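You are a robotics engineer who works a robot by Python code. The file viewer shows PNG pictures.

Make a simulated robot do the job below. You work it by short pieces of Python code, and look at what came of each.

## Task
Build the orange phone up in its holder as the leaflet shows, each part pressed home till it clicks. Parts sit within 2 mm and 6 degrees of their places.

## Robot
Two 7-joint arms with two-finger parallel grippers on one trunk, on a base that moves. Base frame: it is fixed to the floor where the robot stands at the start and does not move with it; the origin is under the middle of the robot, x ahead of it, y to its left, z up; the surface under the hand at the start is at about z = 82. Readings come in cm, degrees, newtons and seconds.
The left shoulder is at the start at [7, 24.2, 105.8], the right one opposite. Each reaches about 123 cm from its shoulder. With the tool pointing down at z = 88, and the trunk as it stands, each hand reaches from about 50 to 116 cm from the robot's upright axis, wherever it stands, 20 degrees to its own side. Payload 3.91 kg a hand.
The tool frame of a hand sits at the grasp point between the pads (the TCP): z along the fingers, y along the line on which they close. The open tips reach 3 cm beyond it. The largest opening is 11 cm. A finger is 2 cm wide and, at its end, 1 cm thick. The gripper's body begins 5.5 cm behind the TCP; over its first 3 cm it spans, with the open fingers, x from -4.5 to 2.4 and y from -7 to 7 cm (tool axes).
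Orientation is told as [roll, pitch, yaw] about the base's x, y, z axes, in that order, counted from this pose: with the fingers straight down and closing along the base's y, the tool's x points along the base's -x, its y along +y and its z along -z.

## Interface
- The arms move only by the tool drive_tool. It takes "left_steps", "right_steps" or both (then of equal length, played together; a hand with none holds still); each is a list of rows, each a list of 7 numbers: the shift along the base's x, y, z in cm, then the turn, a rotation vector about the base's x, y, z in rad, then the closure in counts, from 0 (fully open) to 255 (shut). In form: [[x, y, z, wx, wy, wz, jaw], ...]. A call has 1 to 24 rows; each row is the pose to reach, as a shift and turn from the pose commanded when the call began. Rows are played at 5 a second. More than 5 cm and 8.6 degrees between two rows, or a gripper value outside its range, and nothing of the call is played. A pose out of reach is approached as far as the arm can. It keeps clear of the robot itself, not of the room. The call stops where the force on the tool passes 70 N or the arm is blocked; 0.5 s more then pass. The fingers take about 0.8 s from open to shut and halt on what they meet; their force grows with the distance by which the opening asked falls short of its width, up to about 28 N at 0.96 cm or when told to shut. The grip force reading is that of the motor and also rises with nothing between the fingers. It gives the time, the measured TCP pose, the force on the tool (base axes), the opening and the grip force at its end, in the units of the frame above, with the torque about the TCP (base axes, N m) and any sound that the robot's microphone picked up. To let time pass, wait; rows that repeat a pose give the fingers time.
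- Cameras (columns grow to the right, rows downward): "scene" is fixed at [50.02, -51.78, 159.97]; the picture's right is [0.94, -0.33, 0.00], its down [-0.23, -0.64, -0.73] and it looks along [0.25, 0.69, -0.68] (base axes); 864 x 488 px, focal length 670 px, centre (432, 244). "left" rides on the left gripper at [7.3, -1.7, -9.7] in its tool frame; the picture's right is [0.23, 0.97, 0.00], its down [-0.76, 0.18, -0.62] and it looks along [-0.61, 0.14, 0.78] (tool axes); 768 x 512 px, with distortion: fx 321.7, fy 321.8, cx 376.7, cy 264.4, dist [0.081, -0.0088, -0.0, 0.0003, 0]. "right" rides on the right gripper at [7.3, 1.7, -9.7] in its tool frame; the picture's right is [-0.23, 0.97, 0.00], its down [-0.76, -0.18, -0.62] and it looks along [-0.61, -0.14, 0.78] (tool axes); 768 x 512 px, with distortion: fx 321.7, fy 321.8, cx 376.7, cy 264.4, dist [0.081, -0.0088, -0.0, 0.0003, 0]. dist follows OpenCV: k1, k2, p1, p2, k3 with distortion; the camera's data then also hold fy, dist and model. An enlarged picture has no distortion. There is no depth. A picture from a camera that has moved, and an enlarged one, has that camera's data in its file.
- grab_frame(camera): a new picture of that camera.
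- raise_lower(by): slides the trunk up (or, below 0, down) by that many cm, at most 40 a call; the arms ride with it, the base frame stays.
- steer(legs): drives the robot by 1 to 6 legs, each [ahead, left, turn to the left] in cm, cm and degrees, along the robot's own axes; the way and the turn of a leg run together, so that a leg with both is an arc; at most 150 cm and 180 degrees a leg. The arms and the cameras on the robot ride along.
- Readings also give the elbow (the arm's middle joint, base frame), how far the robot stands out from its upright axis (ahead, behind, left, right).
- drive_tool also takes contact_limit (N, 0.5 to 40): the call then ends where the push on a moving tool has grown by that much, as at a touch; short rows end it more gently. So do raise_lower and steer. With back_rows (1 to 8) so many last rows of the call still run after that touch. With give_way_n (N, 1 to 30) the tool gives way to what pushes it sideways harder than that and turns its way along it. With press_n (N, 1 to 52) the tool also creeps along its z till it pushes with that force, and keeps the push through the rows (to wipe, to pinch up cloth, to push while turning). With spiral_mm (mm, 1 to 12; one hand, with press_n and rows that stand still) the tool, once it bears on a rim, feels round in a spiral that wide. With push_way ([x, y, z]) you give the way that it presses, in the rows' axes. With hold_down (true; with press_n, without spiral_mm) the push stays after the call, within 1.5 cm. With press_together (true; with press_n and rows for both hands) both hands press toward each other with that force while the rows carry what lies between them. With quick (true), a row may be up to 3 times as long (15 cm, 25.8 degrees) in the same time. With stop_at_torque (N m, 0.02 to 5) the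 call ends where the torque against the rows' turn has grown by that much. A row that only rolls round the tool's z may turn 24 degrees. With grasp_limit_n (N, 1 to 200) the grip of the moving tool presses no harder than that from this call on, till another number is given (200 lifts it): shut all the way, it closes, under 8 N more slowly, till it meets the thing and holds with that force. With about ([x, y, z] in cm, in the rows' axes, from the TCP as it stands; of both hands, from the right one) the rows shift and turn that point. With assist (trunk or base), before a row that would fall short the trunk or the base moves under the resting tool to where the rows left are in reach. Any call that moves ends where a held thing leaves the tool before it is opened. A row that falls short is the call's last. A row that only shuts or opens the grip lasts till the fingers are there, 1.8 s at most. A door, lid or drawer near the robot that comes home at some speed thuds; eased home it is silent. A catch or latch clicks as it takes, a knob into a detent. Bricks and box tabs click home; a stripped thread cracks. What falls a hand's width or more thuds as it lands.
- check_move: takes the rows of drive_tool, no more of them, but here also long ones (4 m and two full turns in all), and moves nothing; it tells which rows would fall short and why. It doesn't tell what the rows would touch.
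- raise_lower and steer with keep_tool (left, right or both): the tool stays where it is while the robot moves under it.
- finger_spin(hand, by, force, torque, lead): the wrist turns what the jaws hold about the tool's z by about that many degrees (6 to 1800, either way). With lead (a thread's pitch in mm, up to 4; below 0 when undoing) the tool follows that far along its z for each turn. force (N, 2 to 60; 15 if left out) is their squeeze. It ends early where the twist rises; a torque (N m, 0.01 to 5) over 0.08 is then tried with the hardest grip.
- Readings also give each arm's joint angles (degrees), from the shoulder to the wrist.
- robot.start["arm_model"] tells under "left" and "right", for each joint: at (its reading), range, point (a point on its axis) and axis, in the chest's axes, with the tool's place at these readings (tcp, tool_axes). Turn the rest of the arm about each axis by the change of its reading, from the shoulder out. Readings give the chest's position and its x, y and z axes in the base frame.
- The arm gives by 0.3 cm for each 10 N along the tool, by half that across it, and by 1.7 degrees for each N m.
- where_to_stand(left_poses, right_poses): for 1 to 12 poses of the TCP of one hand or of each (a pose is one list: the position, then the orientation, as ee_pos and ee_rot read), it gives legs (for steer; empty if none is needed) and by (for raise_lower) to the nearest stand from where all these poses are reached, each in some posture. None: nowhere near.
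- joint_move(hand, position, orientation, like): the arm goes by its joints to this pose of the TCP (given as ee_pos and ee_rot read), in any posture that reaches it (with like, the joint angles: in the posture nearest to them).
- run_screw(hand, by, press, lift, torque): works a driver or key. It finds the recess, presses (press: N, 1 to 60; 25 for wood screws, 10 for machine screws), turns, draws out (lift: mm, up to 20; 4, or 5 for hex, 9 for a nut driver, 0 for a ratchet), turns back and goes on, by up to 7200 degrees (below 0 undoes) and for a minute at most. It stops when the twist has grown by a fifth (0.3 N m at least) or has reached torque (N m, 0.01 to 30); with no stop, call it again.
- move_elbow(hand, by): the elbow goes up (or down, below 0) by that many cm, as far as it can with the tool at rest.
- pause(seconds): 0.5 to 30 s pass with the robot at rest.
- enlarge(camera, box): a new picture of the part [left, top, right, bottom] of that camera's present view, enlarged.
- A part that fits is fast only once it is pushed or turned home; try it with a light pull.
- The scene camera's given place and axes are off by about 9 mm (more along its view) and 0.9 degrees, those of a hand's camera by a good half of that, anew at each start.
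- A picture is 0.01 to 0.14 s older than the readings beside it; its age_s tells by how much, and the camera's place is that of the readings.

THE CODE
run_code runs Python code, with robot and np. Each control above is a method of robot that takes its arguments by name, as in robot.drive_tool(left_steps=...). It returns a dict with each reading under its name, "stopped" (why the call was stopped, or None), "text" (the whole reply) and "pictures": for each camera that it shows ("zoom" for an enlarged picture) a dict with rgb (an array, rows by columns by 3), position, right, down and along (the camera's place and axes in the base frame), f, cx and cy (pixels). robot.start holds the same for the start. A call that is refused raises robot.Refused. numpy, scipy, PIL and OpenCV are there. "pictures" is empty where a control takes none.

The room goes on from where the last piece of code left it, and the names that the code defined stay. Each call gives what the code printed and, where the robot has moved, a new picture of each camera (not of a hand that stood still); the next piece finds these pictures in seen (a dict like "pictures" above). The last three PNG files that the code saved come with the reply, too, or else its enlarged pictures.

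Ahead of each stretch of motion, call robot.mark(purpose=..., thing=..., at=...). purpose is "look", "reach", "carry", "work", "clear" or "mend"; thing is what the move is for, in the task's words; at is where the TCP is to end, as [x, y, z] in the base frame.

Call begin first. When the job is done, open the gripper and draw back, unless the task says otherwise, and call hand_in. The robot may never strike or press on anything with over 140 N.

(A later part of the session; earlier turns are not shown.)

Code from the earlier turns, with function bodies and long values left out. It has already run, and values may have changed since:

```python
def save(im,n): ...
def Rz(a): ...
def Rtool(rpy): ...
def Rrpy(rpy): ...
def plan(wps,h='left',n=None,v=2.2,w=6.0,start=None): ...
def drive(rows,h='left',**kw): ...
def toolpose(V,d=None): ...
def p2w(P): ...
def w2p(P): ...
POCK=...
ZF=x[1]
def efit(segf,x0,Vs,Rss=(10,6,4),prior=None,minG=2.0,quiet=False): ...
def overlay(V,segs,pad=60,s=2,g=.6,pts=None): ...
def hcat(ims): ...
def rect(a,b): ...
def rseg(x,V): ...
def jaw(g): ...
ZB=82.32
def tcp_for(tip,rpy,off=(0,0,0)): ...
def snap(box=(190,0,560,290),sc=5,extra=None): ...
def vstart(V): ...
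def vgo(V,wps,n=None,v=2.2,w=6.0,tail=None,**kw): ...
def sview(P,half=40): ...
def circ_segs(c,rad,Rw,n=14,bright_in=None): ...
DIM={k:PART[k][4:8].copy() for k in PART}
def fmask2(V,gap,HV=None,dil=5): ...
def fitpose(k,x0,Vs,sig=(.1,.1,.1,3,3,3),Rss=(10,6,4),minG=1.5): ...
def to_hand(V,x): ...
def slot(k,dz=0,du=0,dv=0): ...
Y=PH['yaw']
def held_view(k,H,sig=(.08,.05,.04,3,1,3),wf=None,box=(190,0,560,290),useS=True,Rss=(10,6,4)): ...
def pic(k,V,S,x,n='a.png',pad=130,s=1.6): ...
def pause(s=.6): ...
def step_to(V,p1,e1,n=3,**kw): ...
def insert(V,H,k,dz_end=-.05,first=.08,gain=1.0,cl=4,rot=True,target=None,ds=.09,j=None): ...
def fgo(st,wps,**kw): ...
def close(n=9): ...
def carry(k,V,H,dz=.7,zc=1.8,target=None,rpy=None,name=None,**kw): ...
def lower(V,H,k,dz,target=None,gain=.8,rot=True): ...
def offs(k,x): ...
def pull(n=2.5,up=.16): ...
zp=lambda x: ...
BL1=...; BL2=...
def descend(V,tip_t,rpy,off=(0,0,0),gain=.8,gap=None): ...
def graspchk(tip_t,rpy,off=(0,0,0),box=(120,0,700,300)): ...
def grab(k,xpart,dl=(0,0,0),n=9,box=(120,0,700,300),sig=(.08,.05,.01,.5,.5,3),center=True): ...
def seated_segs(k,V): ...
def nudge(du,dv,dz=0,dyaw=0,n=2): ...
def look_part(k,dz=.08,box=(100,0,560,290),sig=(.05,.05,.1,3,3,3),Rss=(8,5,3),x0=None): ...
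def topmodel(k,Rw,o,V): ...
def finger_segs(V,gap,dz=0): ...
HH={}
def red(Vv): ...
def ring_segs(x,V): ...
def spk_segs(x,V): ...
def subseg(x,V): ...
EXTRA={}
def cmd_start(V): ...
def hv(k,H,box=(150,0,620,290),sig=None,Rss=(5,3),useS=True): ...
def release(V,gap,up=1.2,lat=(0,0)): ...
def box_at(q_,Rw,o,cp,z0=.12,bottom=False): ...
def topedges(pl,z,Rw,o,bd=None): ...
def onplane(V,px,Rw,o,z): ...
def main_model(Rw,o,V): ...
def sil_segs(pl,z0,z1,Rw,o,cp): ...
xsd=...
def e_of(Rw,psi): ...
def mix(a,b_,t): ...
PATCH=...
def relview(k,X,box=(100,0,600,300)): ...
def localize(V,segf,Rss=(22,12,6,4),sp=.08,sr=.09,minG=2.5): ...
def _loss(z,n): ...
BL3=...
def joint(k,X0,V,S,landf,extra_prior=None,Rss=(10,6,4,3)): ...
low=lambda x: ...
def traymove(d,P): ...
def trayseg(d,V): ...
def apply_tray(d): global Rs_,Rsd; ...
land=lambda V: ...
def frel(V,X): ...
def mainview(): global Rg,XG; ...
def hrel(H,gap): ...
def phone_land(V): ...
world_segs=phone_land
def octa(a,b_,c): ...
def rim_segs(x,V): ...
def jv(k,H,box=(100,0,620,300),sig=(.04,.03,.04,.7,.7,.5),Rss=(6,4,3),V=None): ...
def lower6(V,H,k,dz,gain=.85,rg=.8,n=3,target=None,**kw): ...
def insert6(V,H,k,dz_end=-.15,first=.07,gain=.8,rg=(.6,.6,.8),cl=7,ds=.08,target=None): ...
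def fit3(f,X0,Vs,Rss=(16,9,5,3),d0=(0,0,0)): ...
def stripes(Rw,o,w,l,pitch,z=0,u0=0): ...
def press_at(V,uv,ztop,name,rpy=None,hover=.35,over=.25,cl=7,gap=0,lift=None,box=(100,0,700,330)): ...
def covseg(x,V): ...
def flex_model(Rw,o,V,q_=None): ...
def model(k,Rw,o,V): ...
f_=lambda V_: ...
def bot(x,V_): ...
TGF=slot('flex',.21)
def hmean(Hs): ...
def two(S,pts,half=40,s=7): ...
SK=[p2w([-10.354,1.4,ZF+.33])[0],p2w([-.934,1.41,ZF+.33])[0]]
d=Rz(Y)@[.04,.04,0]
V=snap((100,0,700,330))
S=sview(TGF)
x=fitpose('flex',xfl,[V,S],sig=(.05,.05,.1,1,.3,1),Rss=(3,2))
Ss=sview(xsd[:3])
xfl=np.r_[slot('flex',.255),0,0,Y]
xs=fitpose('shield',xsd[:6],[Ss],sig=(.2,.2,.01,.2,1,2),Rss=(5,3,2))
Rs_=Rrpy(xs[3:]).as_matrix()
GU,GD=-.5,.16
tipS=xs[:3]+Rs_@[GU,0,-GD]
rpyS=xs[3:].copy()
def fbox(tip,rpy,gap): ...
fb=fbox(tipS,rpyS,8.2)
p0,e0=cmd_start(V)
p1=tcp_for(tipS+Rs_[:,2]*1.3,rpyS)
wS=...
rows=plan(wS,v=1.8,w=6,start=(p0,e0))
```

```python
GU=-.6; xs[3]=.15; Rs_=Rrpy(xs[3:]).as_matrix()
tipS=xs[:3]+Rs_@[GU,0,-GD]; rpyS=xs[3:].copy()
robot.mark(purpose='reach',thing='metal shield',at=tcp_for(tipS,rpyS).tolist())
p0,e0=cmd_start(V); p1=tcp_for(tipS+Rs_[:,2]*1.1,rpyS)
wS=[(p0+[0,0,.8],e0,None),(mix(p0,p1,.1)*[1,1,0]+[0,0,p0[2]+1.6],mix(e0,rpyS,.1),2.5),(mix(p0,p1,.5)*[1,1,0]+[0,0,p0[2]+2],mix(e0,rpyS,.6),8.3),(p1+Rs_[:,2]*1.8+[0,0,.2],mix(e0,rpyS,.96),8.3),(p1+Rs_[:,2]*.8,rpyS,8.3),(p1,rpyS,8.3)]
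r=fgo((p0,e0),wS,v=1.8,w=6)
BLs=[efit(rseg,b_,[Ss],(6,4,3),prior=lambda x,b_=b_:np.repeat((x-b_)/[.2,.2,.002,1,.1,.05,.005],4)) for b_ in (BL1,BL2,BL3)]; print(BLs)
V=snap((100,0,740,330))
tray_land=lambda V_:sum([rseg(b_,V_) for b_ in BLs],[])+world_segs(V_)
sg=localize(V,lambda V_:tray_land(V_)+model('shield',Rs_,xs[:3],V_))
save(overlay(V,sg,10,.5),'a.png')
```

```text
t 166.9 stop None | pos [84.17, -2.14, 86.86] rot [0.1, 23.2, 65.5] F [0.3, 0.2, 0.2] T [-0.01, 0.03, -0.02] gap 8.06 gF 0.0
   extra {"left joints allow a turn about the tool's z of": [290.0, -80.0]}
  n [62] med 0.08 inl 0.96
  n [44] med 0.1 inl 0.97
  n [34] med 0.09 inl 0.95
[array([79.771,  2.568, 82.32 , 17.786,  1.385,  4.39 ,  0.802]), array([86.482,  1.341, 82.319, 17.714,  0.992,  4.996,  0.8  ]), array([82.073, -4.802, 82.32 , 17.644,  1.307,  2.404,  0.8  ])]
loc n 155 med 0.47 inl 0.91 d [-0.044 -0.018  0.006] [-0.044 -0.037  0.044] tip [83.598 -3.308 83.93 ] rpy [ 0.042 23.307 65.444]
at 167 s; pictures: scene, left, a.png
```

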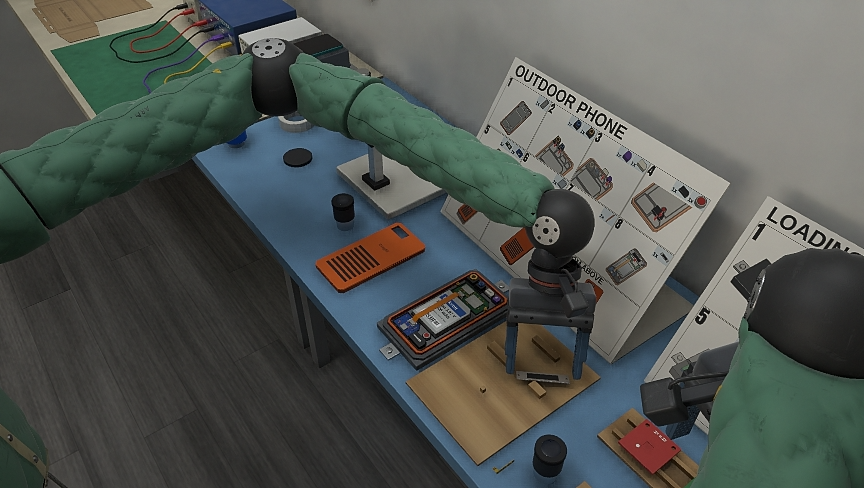

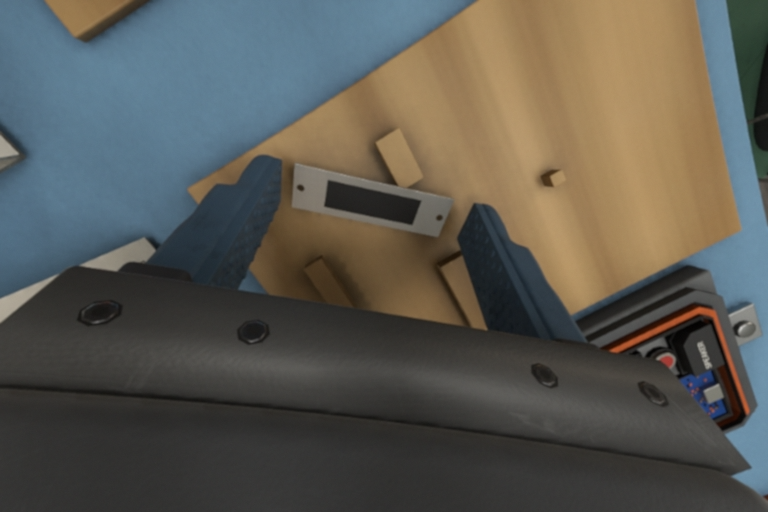

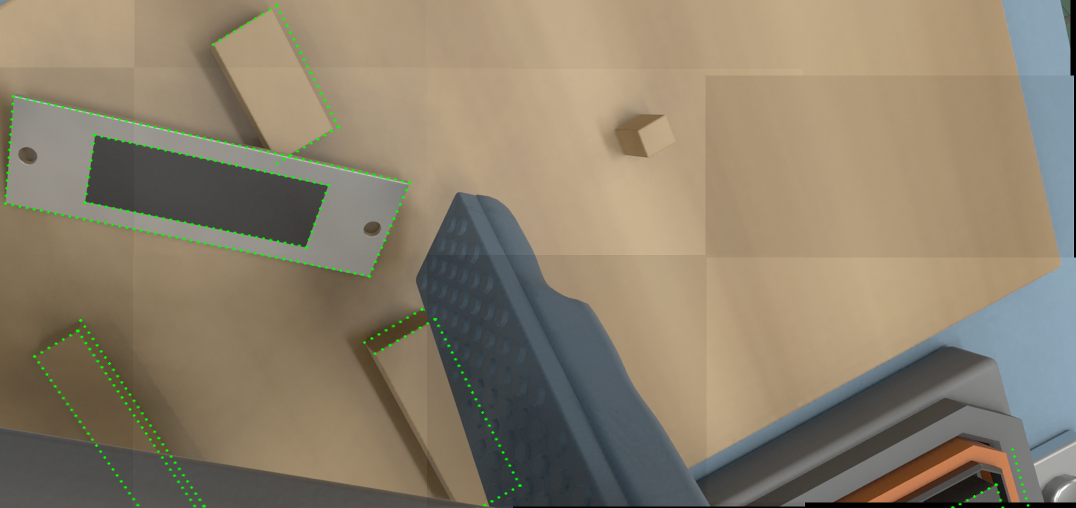

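```python
Vs1=V
S=sview(xs[:3]); fmask2(S,V.gap,V,5)
def shm(Rw,o,q):
    L,W,hv,hr,pl_,pw,pz=q
    return topedges(rect(W,L),0,Rw,o)+topedges(rect(pw,pl_),pz,Rw,o,bd=-1)+sum([circ_segs(o+Rw@[0,s_*hv,0],hr,Rw,8) for s_ in (-1,1)],[])
q0=np.r_[xs,7.398,2.191,3.365,.18,4.44,1.418,.018]
q=efit(lambda x,V_:shm(Rrpy(x[3:6]).as_matrix(),x[:3],x[6:]),q0,[V,S,Ss],(5,3,2)); print(q)
SHQ=q[6:].copy(); xs=q[:6].copy(); Rs_=Rrpy(xs[3:]).as_matrix()
_model5=model
def model(k,Rw,o,V):
    if k=='shield': return shm(Rw,o,SHQ)
    return _model5(k,Rw,o,V)
DIM['shield']=np.array([2.2,7.4,.01,.05]); POCK['shield']=np.array([0,0,2.2,7.4,.01])
frel(V,xs)
save(hcat([overlay(V,model('shield',Rs_,xs[:3],V),40,1.2),overlay(S,model('shield',Rs_,xs[:3],S),30,2.2)]),'a.png')
```

```text
n [142, 70, 70] med 0.11 inl 1.0
[83.754 -3.187 82.878  0.125 23.342 65.386  7.396  2.186  3.365  0.167  4.423  1.41   0.024]
tip in part [-0.577  0.093  0.897]
[[ 0.427 -3.936  0.905  1.212]
 [-1.573 -3.938  0.903  2.003]
 [-1.573 -4.988  0.905  2.002]
 [ 0.427 -4.986  0.907  1.211]
 [ 0.419  4.124  0.89   1.217]
 [-1.581  4.122  0.889  2.008]
 [-1.582  5.172  0.887  2.009]
 [ 0.418  5.174  0.888  1.218]]
at 167 s; pictures: a.png
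```

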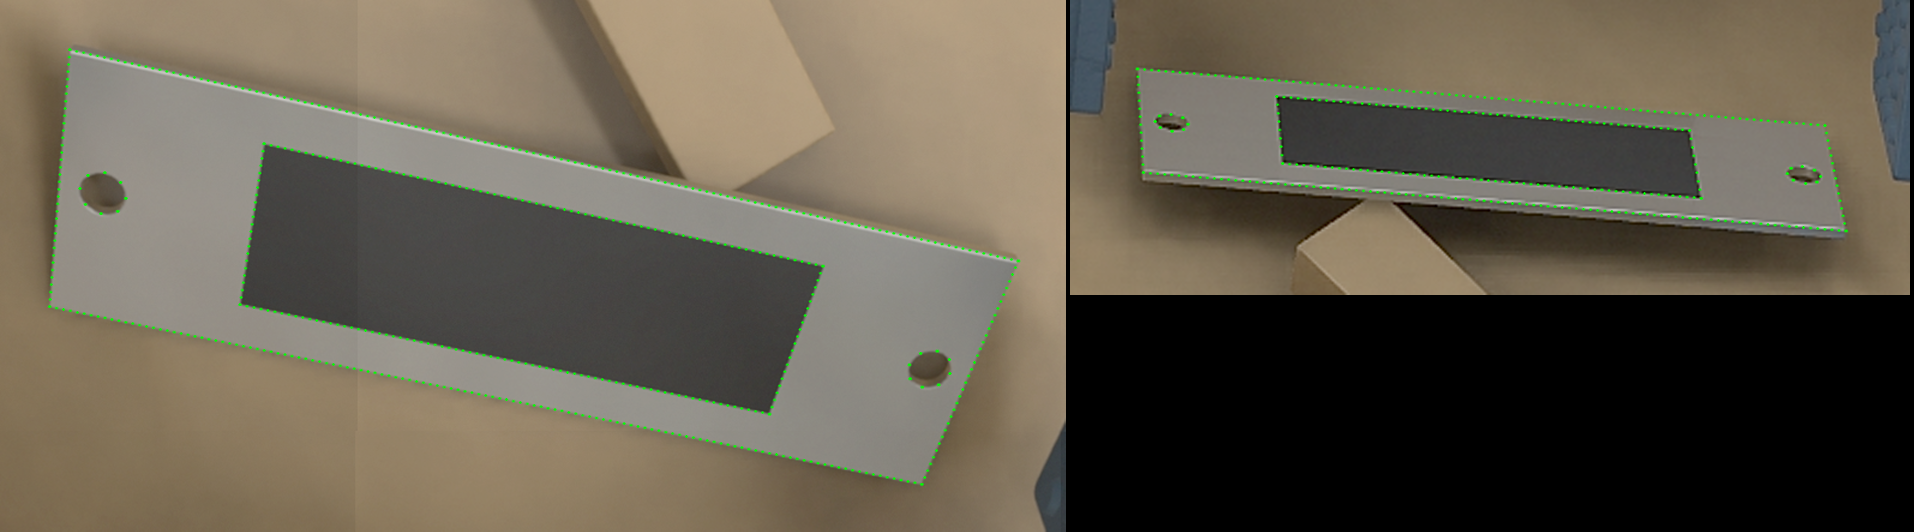

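```python
rpyS=xs[3:].copy(); tipS=xs[:3]+Rs_@[-.58,.01,-.12]
p0,e0=vstart(V); p1=tcp_for(tipS,rpyS)
r=vgo(V,[(p1+Rs_[:,2]*.5,rpyS,None),(p1,rpyS,None)],n=4)
V=snap((100,0,740,330)); shl=lambda V_:tray_land(V_)+model('shield',Rs_,xs[:3],V_)
sg=localize(V,shl); frel(V,xs)
```

```text
t 168.0 stop None | pos [83.98, -2.52, 85.86] rot [0.1, 23.2, 65.4] F [0.3, 0.7, -0.4] T [0.0, -0.02, -0.03] gap 8.06 gF 0.1
   extra {"left joints allow a turn about the tool's z of": [290.0, -80.0]}
loc n 163 med 0.2 inl 0.94 d [-0.03   0.006 -0.008] [ 0.057 -0.027 -0.074] tip [83.599 -3.7   82.945] rpy [ 0.061 23.202 65.397]
tip in part [-0.514 -0.073 -0.148]
[[ 0.487 -4.103 -0.141  0.227]
 [-1.513 -4.103 -0.146  1.015]
 [-1.513 -5.153 -0.145  1.014]
 [ 0.487 -5.153 -0.14   0.226]
 [ 0.485  3.957 -0.151  0.235]
 [-1.515  3.957 -0.156  1.023]
 [-1.515  5.007 -0.157  1.024]
 [ 0.485  5.007 -0.152  0.236]]
at 168 s; pictures: scene, left, 2020_zoom.png, 2021_zoom.png, 2022_zoom.png
```

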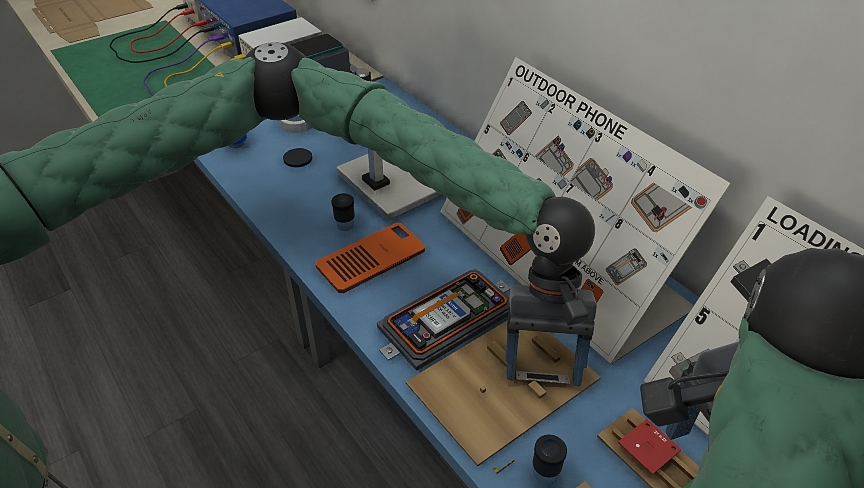

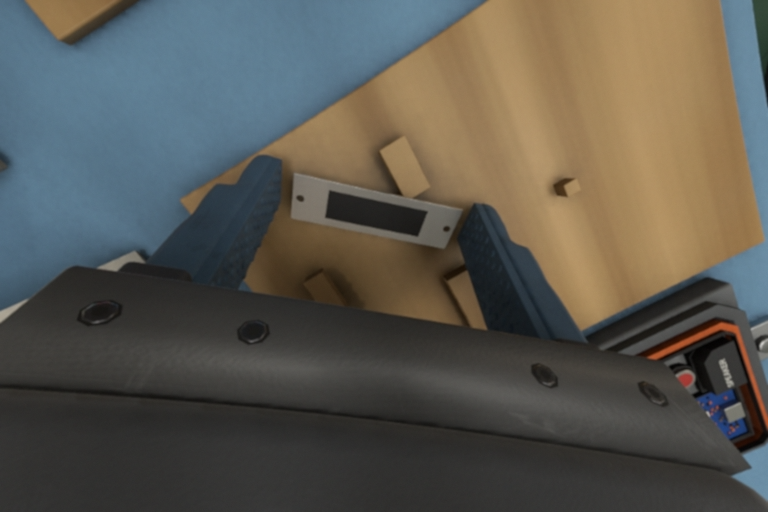

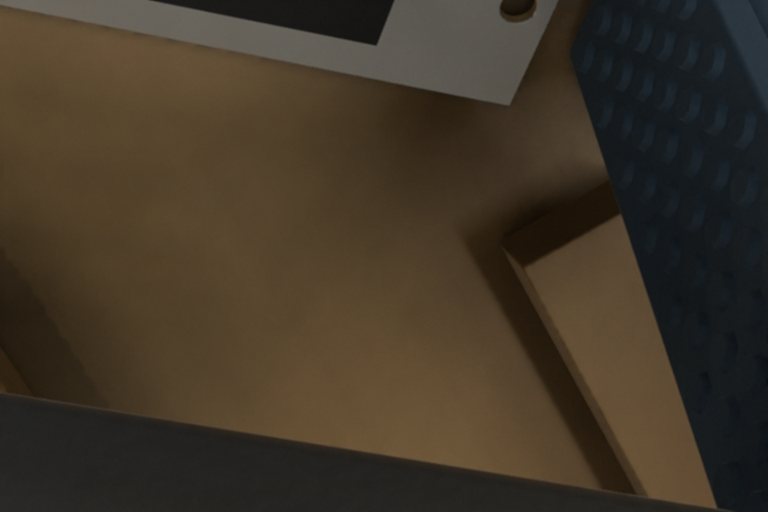

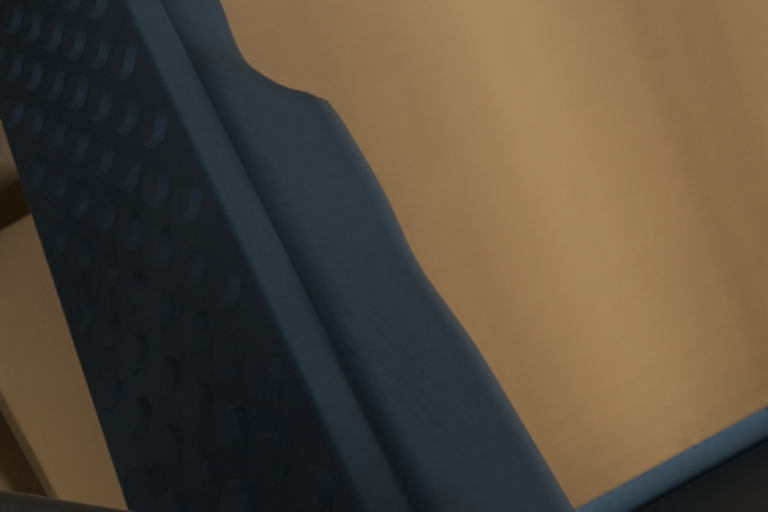

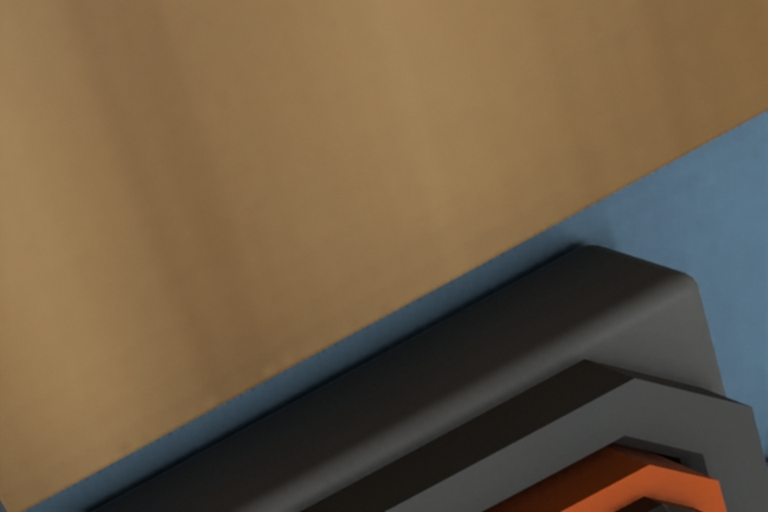

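```python
r=drive([[0,0,0,0,0,0,255.]],grasp_limit_n=10)
V=snap((100,0,740,330)); localize(V,tray_land); frel(V,xs)
H=to_hand(V,xs); H[0][1]=0
_ws=world_segs
tray_only=lambda V_:sum([rseg(b_,V_) for b_ in BLs],[])+_ws(V_)
world_segs=tray_only
V,S,x,H=jv('shield',H,sig=(.08,.05,.05,1,1.5,1),V=V)
world_segs=_ws
print(x); hrel(H,V.gap)
pic('shield',V,S,x,s=.9)
```

```text
t 169.0 stop None | pos [84.03, -2.49, 85.87] rot [0.2, 23.6, 65.5] F [-0.3, -0.5, 0.2] T [-0.01, -0.01, 0.03] gap 7.33 gF 8.5
   extra {'left_mean force': [0.05, -0.09, 0.28], 'right_mean force': [0.19, -0.08, 0.15], "left joints allow a turn about the tool's z of": [290.0, -80.0]}
loc n 44 med 0.48 inl 0.77 d [-0.012  0.031 -0.115] [-0.069 -0.046  0.177] tip [83.57  -3.741 83.169] rpy [ 0.252 23.643 65.332]
tip in part [-0.648 -0.063  0.038]
[[ 0.349 -3.729  0.023  0.433]
 [-1.651 -3.728  0.033  1.235]
 [-1.652 -4.778  0.031  1.231]
 [ 0.348 -4.779  0.02   0.429]
 [ 0.355  3.601  0.042  0.463]
 [-1.645  3.602  0.052  1.265]
 [-1.644  4.652  0.055  1.269]
 [ 0.356  4.651  0.045  0.467]]
loc n 40 med 0.42 inl 0.75 d [-0.014  0.023 -0.075] [-0.068 -0.062  0.16 ] tip [83.571 -3.758 83.152] rpy [ 0.243 23.641 65.368]
n 48 95 62 med 0.27152654408111815 0.40021292299612954 0.24124213774672476 d [-0.023  0.038 -0.066] [-0.056 -0.066  0.194]
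in hand [-0.679 -0.005  3.053] moved [-0.011 -0.005 -0.091] [-0.092 -1.076  0.05 ]
OFFSET [ -1.045 -17.307  -0.479] rot [-9.01  21.072 46.636] tip z -0.267
[83.844 -3.197 82.973  0.194 22.28  65.374]
pad corners in part
 [[ 0.319 -3.66  -0.068]
 [-1.68  -3.66  -0.02 ]
 [ 0.319  3.67  -0.061]
 [-1.68   3.67  -0.012]]
tilt [0.058 1.376 0.001]
at 169 s; pictures: scene, left, a.png
```

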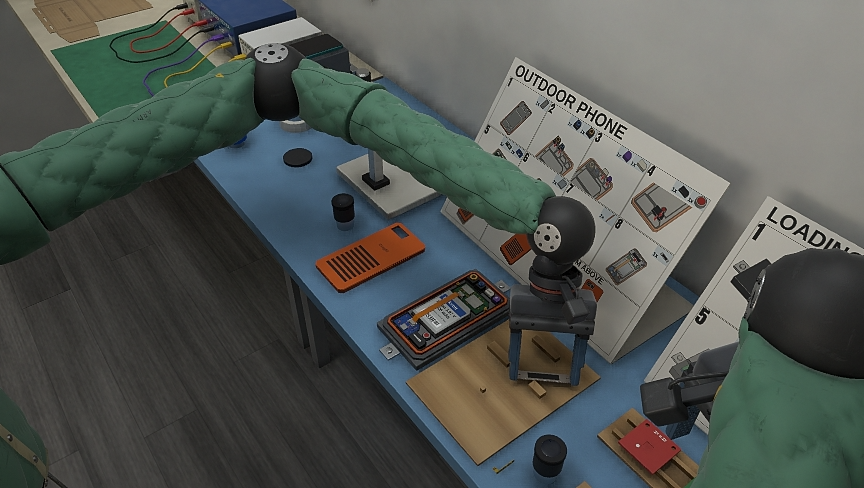

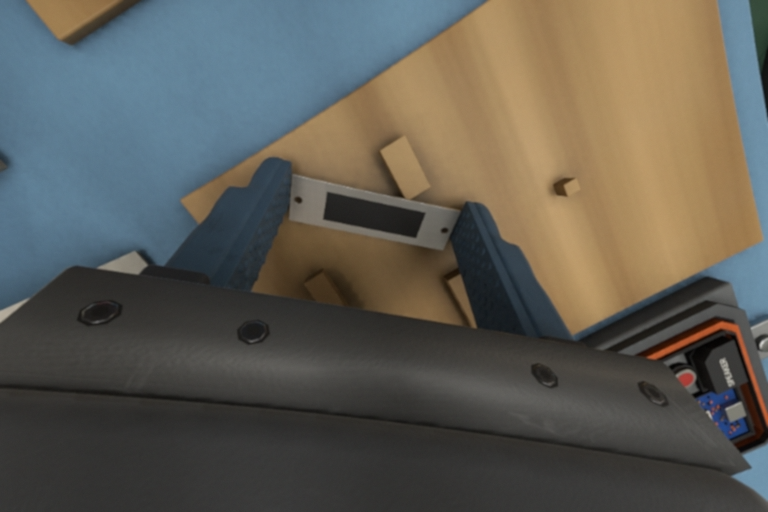

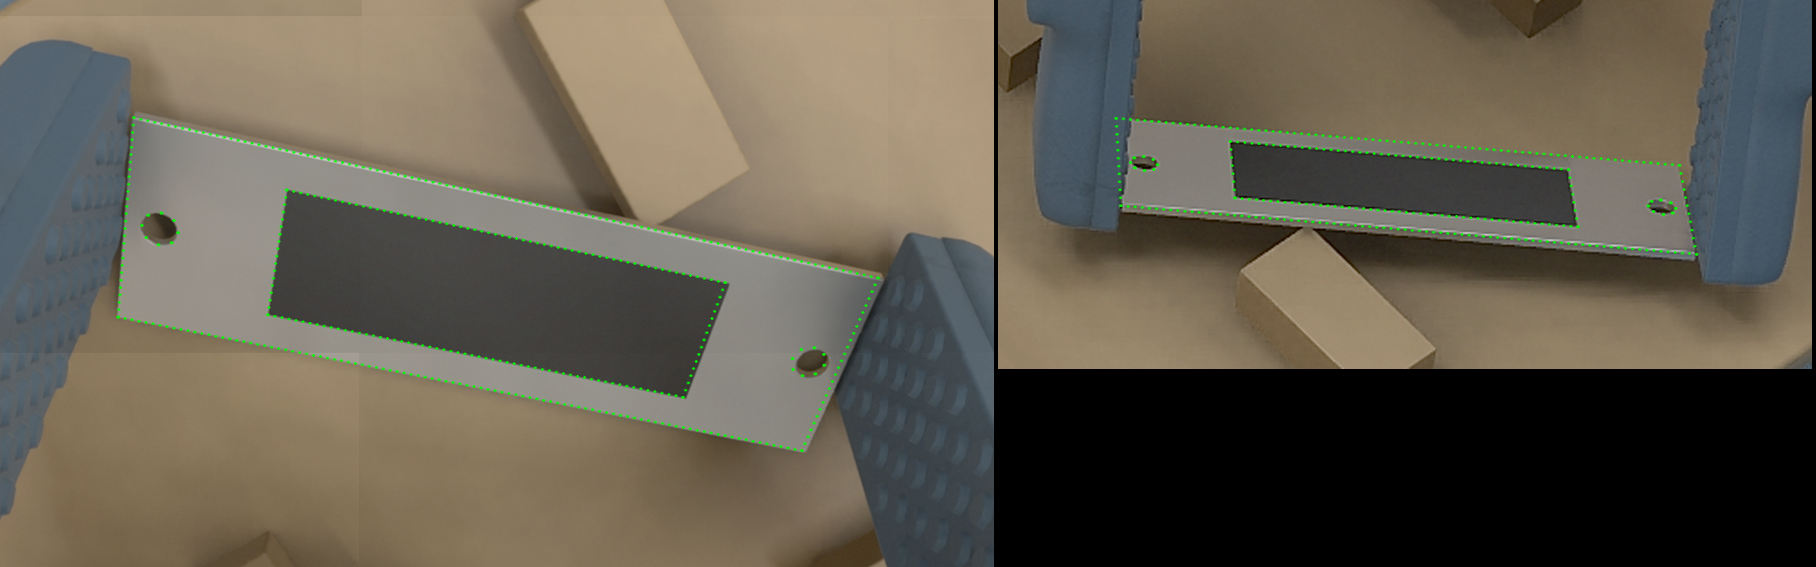

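```python
xs2=xs.copy(); xs2[:3]+=Rs_@[0,-.07,0]
V.d=np.zeros(6); fmask2(V,V.gap)
localize(V,lambda V_:sum([rseg(b_,V_) for b_ in BLs[2:]],[])+model('shield',Rs_,xs2[:3],V_))
x=fitpose('shield',xs2,[V,S],sig=(.2,.2,.2,2,2,2),Rss=(5,3,2)); print(x-xs2)
x=fitpose('shield',x,[V],sig=(.2,.2,.2,2,2,2),Rss=(3,2)); print(x-xs2)
H=to_hand(V,x); hrel(H,V.gap); print(H[0]); HH['shield']=[H]
pic('shield',V,S,x,s=.9)
```

```text
loc n 130 med 0.49 inl 0.88 d [-0.068  0.035  0.028] [-0.07  -0.064 -0.032] tip [83.562 -3.776 82.958] rpy [ 0.231 23.695 65.466]
  n [121, 21] med 0.12 inl 0.96
[-0.001 -0.    -0.003  0.042 -0.727 -0.009]
  n [122] med 0.1 inl 1.0
[-0.001 -0.    -0.003 -0.007 -0.725 -0.031]
pad corners in part
 [[ 0.387 -3.666 -0.182]
 [-1.612 -3.67  -0.145]
 [ 0.375  3.664 -0.173]
 [-1.625  3.66  -0.136]]
tilt [0.069 1.079 0.098]
[-0.616  0.002  2.939]
at 169 s; pictures: a.png
```

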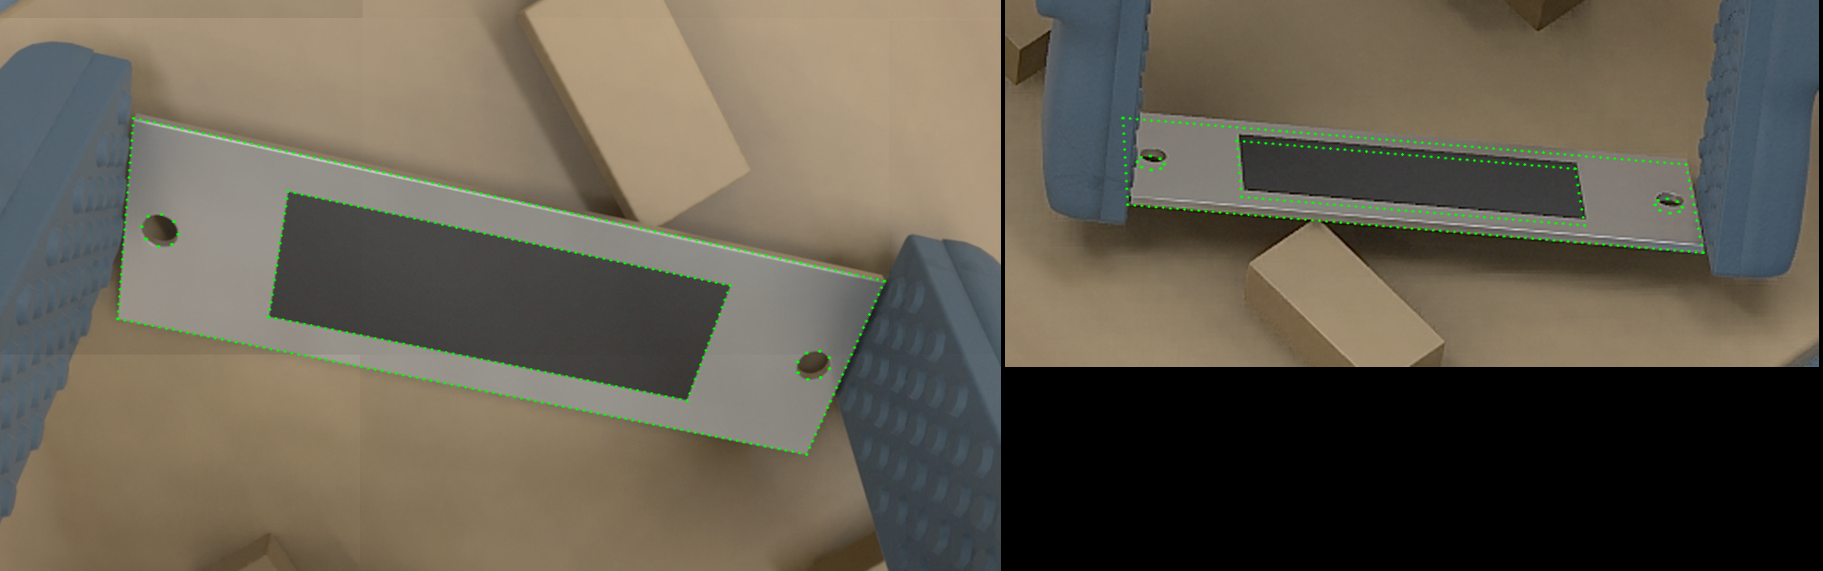

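```python
TGS=slot('shield',.70)
r=carry('shield',V,H,dz=.75,zc=1.5,target=TGS,name='metal shield',up=1.8,dn=.7)
V,S,x,H2=jv('shield',H,sig=(.03,.02,.03,.4,.7,.3),box=(100,0,740,330))
H=H2
def pins(V_): return sum([circ_segs(p2w([0,s_*3.357,ZF+.6])[0],.24,Rz(Y),8)+circ_segs(p2w([0,s_*3.357,ZF+.9])[0],.06,Rz(Y),6) for s_ in (-1,1)],[])
def pics(V,S,x):
    f_=lambda V_:model('shield',Rrpy(x[3:]).as_matrix(),x[:3],V_)+pins(V_)
    save(hcat([overlay(V,f_(V),80,1),overlay(S,f_(S),50,2.2)]),'a.png')
pics(V,S,x)
```

```text
[ 0.231 23.695 65.466] [ 0.07   1.079 18.188] 14 every row is in reach
t 172.2 stop None | pos [78.98, 13.39, 87.95] rot [0.0, 0.7, 18.4] F [-0.1, 0.4, -0.7] T [-0.02, 0.01, 0.0] gap 7.33 gF 8.7
   extra {"left joints allow a turn about the tool's z of": [250.0, -90.0]}
loc n 391 med 0.42 inl 0.84 d [ 0.002  0.064 -0.121] [ 0.021  0.105 -0.04 ] tip [78.908 13.392 84.866] rpy [ 0.108  0.847 18.24 ]
n 672 122 50 med 0.3492071168246563 0.2501092341699708 0.5319982309123887 d [-0.016  0.06  -0.126] [ 0.02   0.109 -0.036]
in hand [-0.617  0.003  2.933] moved [-0.001  0.001 -0.007] [ 0.005 -0.133  0.051]
OFFSET [ 0.012 -0.002  1.585] rot [ 0.014 -0.363 -0.004] tip z 1.417
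at 172 s; pictures: scene, left, a.png
```

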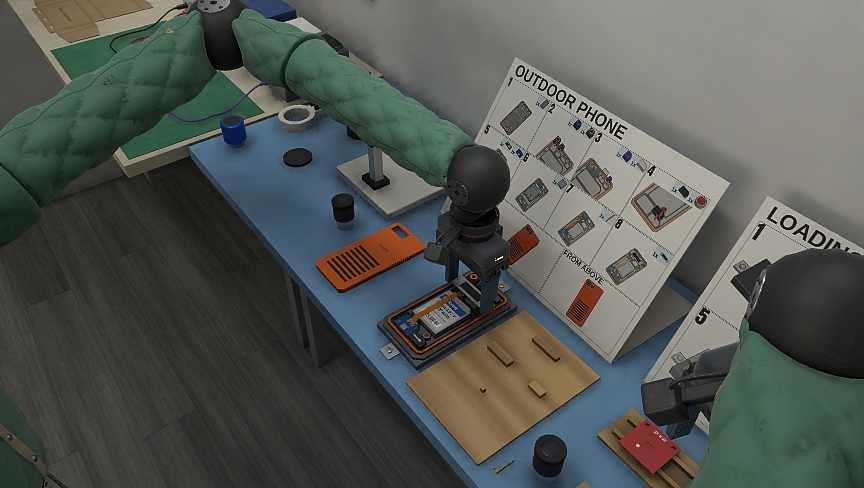

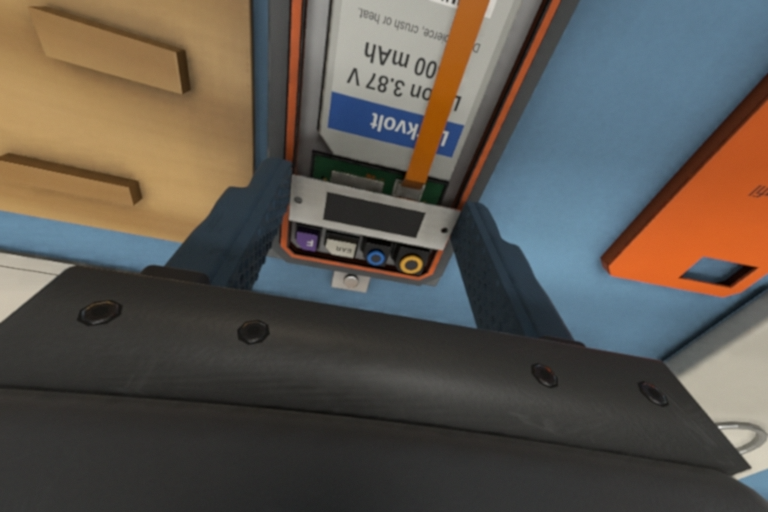

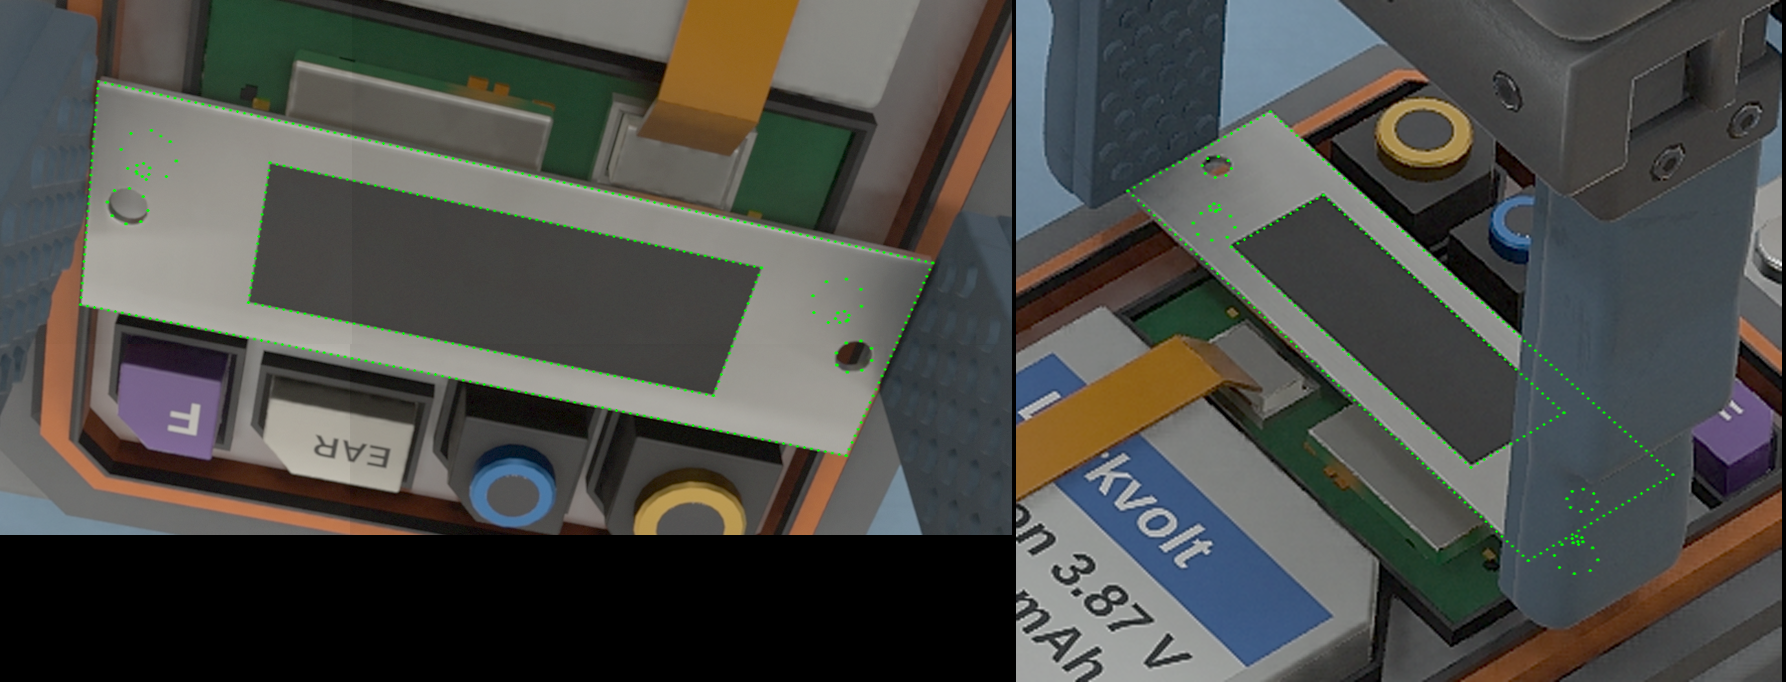

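```python
r=lower6(V,H,'shield',.42,target=TGS,contact_limit=3)
V,S,x,H=jv('shield',H,sig=(.03,.02,.03,.4,.7,.3),box=(100,0,740,330))
pics(V,S,x)
```

```text
cmd [-0.01  -0.002 -0.465] [-0.101  0.273  0.003]
t 173.2 stop None | pos [78.94, 13.54, 87.58] rot [-0.2, 1.1, 18.4] F [0.2, -0.1, 0.2] T [-0.01, -0.02, -0.02] gap 7.33 gF 8.6
   extra {"left joints allow a turn about the tool's z of": [250.0, -90.0]}
loc n 385 med 0.46 inl 0.83 d [ 0.016  0.056 -0.107] [-0.051  0.002  0.007] tip [78.863 13.481 84.347] rpy [-0.277  1.212 18.253]
n 687 122 54 med 0.37554169917830243 0.2552280873057817 0.628475429387406 d [ 0.019  0.05  -0.111] [-0.053  0.001  0.009]
in hand [-0.616  0.003  2.932] moved [ 0.    -0.    -0.001] [0.064 0.022 0.018]
OFFSET [-0.003  0.099  1.063] rot [-0.415  0.015  0.   ] tip z 0.897
at 173 s; pictures: scene, left, a.png
```

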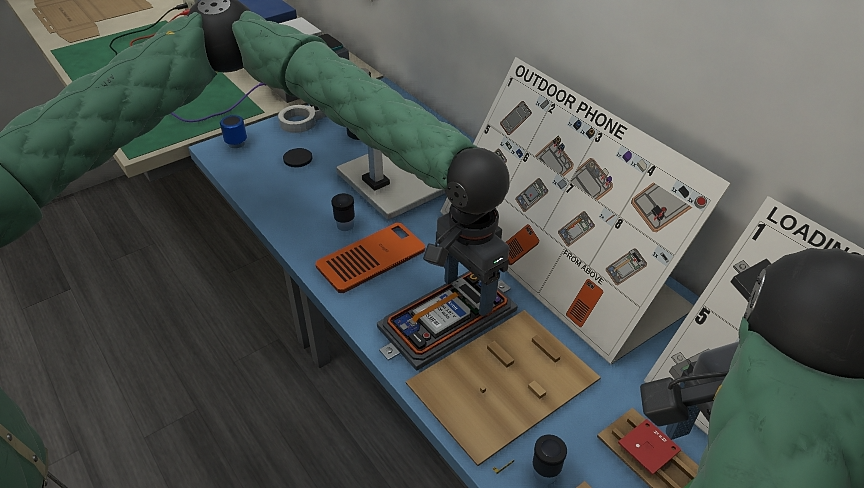

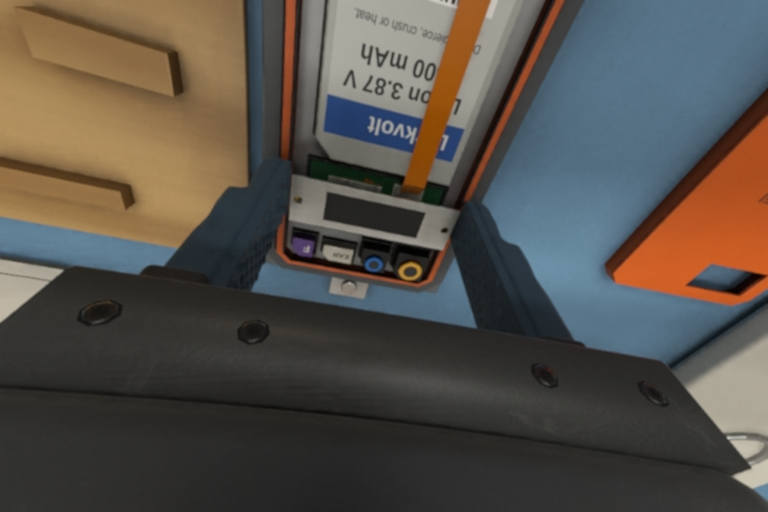

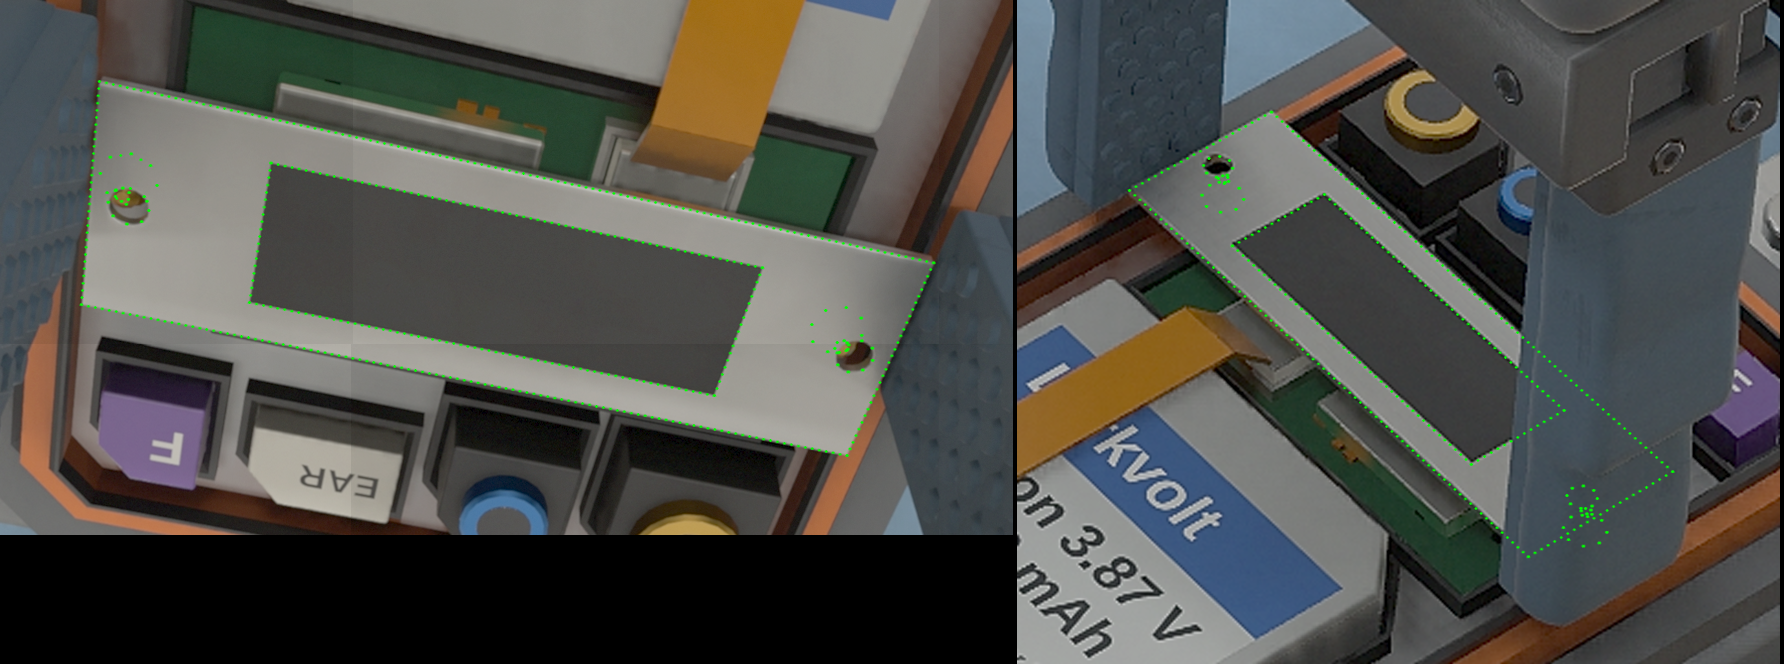

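```python
r=insert6(V,H,'shield',dz_end=.02,first=.02,cl=4,ds=.07,target=TGS,gain=.75)
V,S,x,H=jv('shield',H,sig=(.04,.02,.05,.7,1,.4),box=(100,0,740,330))
pics(V,S,x)
```

```text
lat [ 0.029 -0.083 -0.   ] down -0.3425701105948309 [ 0.24   0.069 -0.   ]
t 174.7 stop None | pos [78.86, 13.39, 87.22] rot [-0.2, 1.0, 18.4] F [1.2, 0.1, 3.1] T [0.07, -0.04, -0.02] gap 7.33 gF 8.6
   extra {"left joints allow a turn about the tool's z of": [250.0, -90.0]}
loc n 382 med 0.47 inl 0.81 d [-0.064  0.035 -0.049] [ 0.049 -0.056 -0.183] tip [78.885 13.419 84.105] rpy [-0.174  1.09  18.212]
n 698 122 55 med 0.386456089073017 0.3146190056921689 0.28916072509036245 d [-0.084  0.013 -0.053] [ 0.044 -0.052 -0.181]
in hand [-0.616  0.003  2.929] moved [ 0.001 -0.    -0.003] [ 0.044 -0.074 -0.005]
OFFSET [-0.002  0.033  0.825] rot [-0.384 -0.189 -0.038] tip z 0.655
at 175 s; pictures: scene, a.png
```

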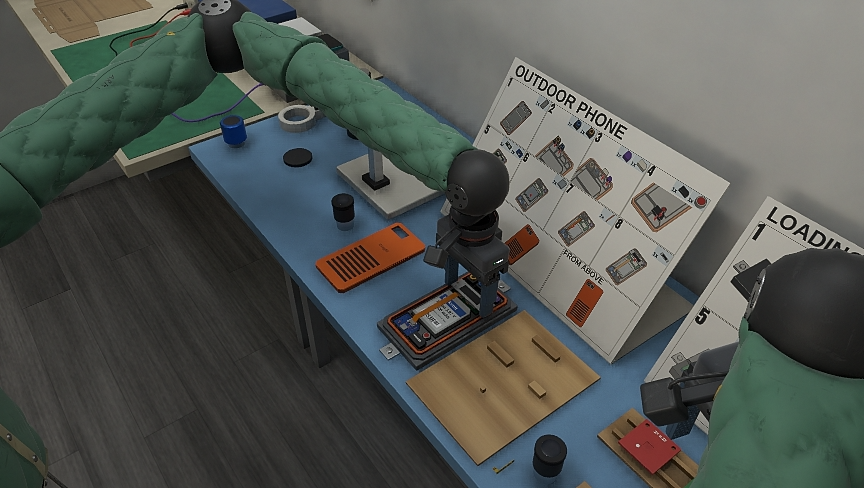

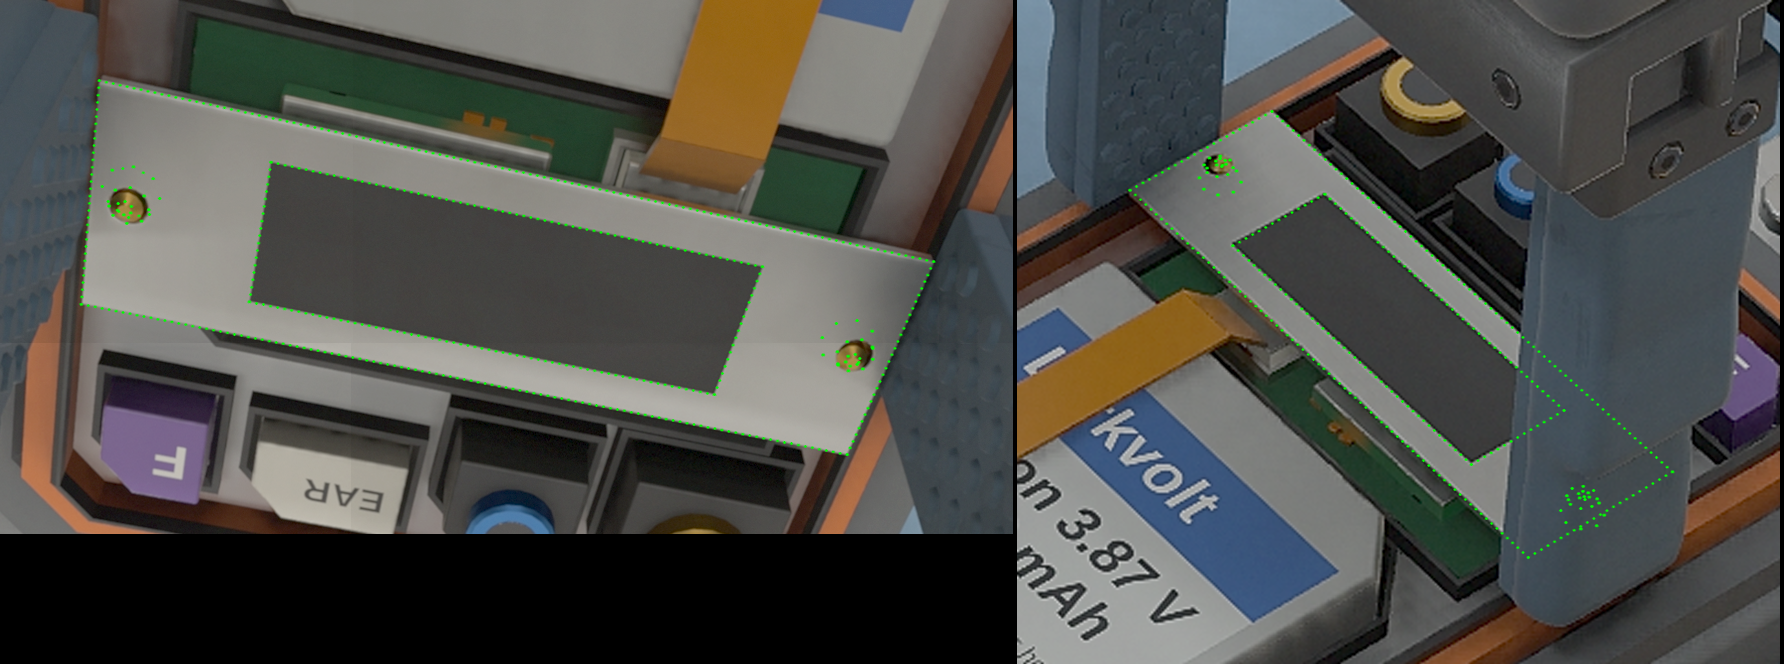

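```python
xsh=x.copy()
robot.mark(purpose='clear',thing='metal shield',at=(toolpose(V)[0]+[0,0,.8]).tolist())
st=release(V,8.0,up=.8)
EXTRA.pop('main')
V=snap((100,0,740,330),extra=[np.array([[*p_,z] for p_ in rect(2.4,7.6) for z in (-.2,.05)])@Rz(Y).T+xsh[:3]]); localize(V,world_segs); print(w2p(V.tip)[0]-[0,0,ZF])
S=sview(TGS); fmask2(S,V.gap,V,5); fmask2(V,V.gap)
x=fitpose('shield',xsh,[V,S],sig=(.05,.05,.1,1,2,1),Rss=(8,5,3,2)); print(offs('shield',x),x[3:])
pics(V,S,x)
```

```text
t 176.3 stop None | pos [78.95, 13.27, 87.98] rot [0.2, 1.0, 18.3] F [1.0, -0.5, 0.2] T [0.0, -0.05, 0.01] gap 7.85 gF 0.1
   extra {"left joints allow a turn about the tool's z of": [250.0, -90.0]}
loc n 358 med 0.47 inl 0.85 d [ 0.008  0.045 -0.142] [ 0.005  0.063 -0.043] tip [78.876 13.372 84.865] rpy [ 0.198  1.178 18.209]
[-0.623 -0.015  1.412]
  n [142, 62] med 0.27 inl 1.0
[0.015 0.025 0.837] [-0.142 -0.656 17.773]
at 176 s; pictures: scene, left, a.png
```

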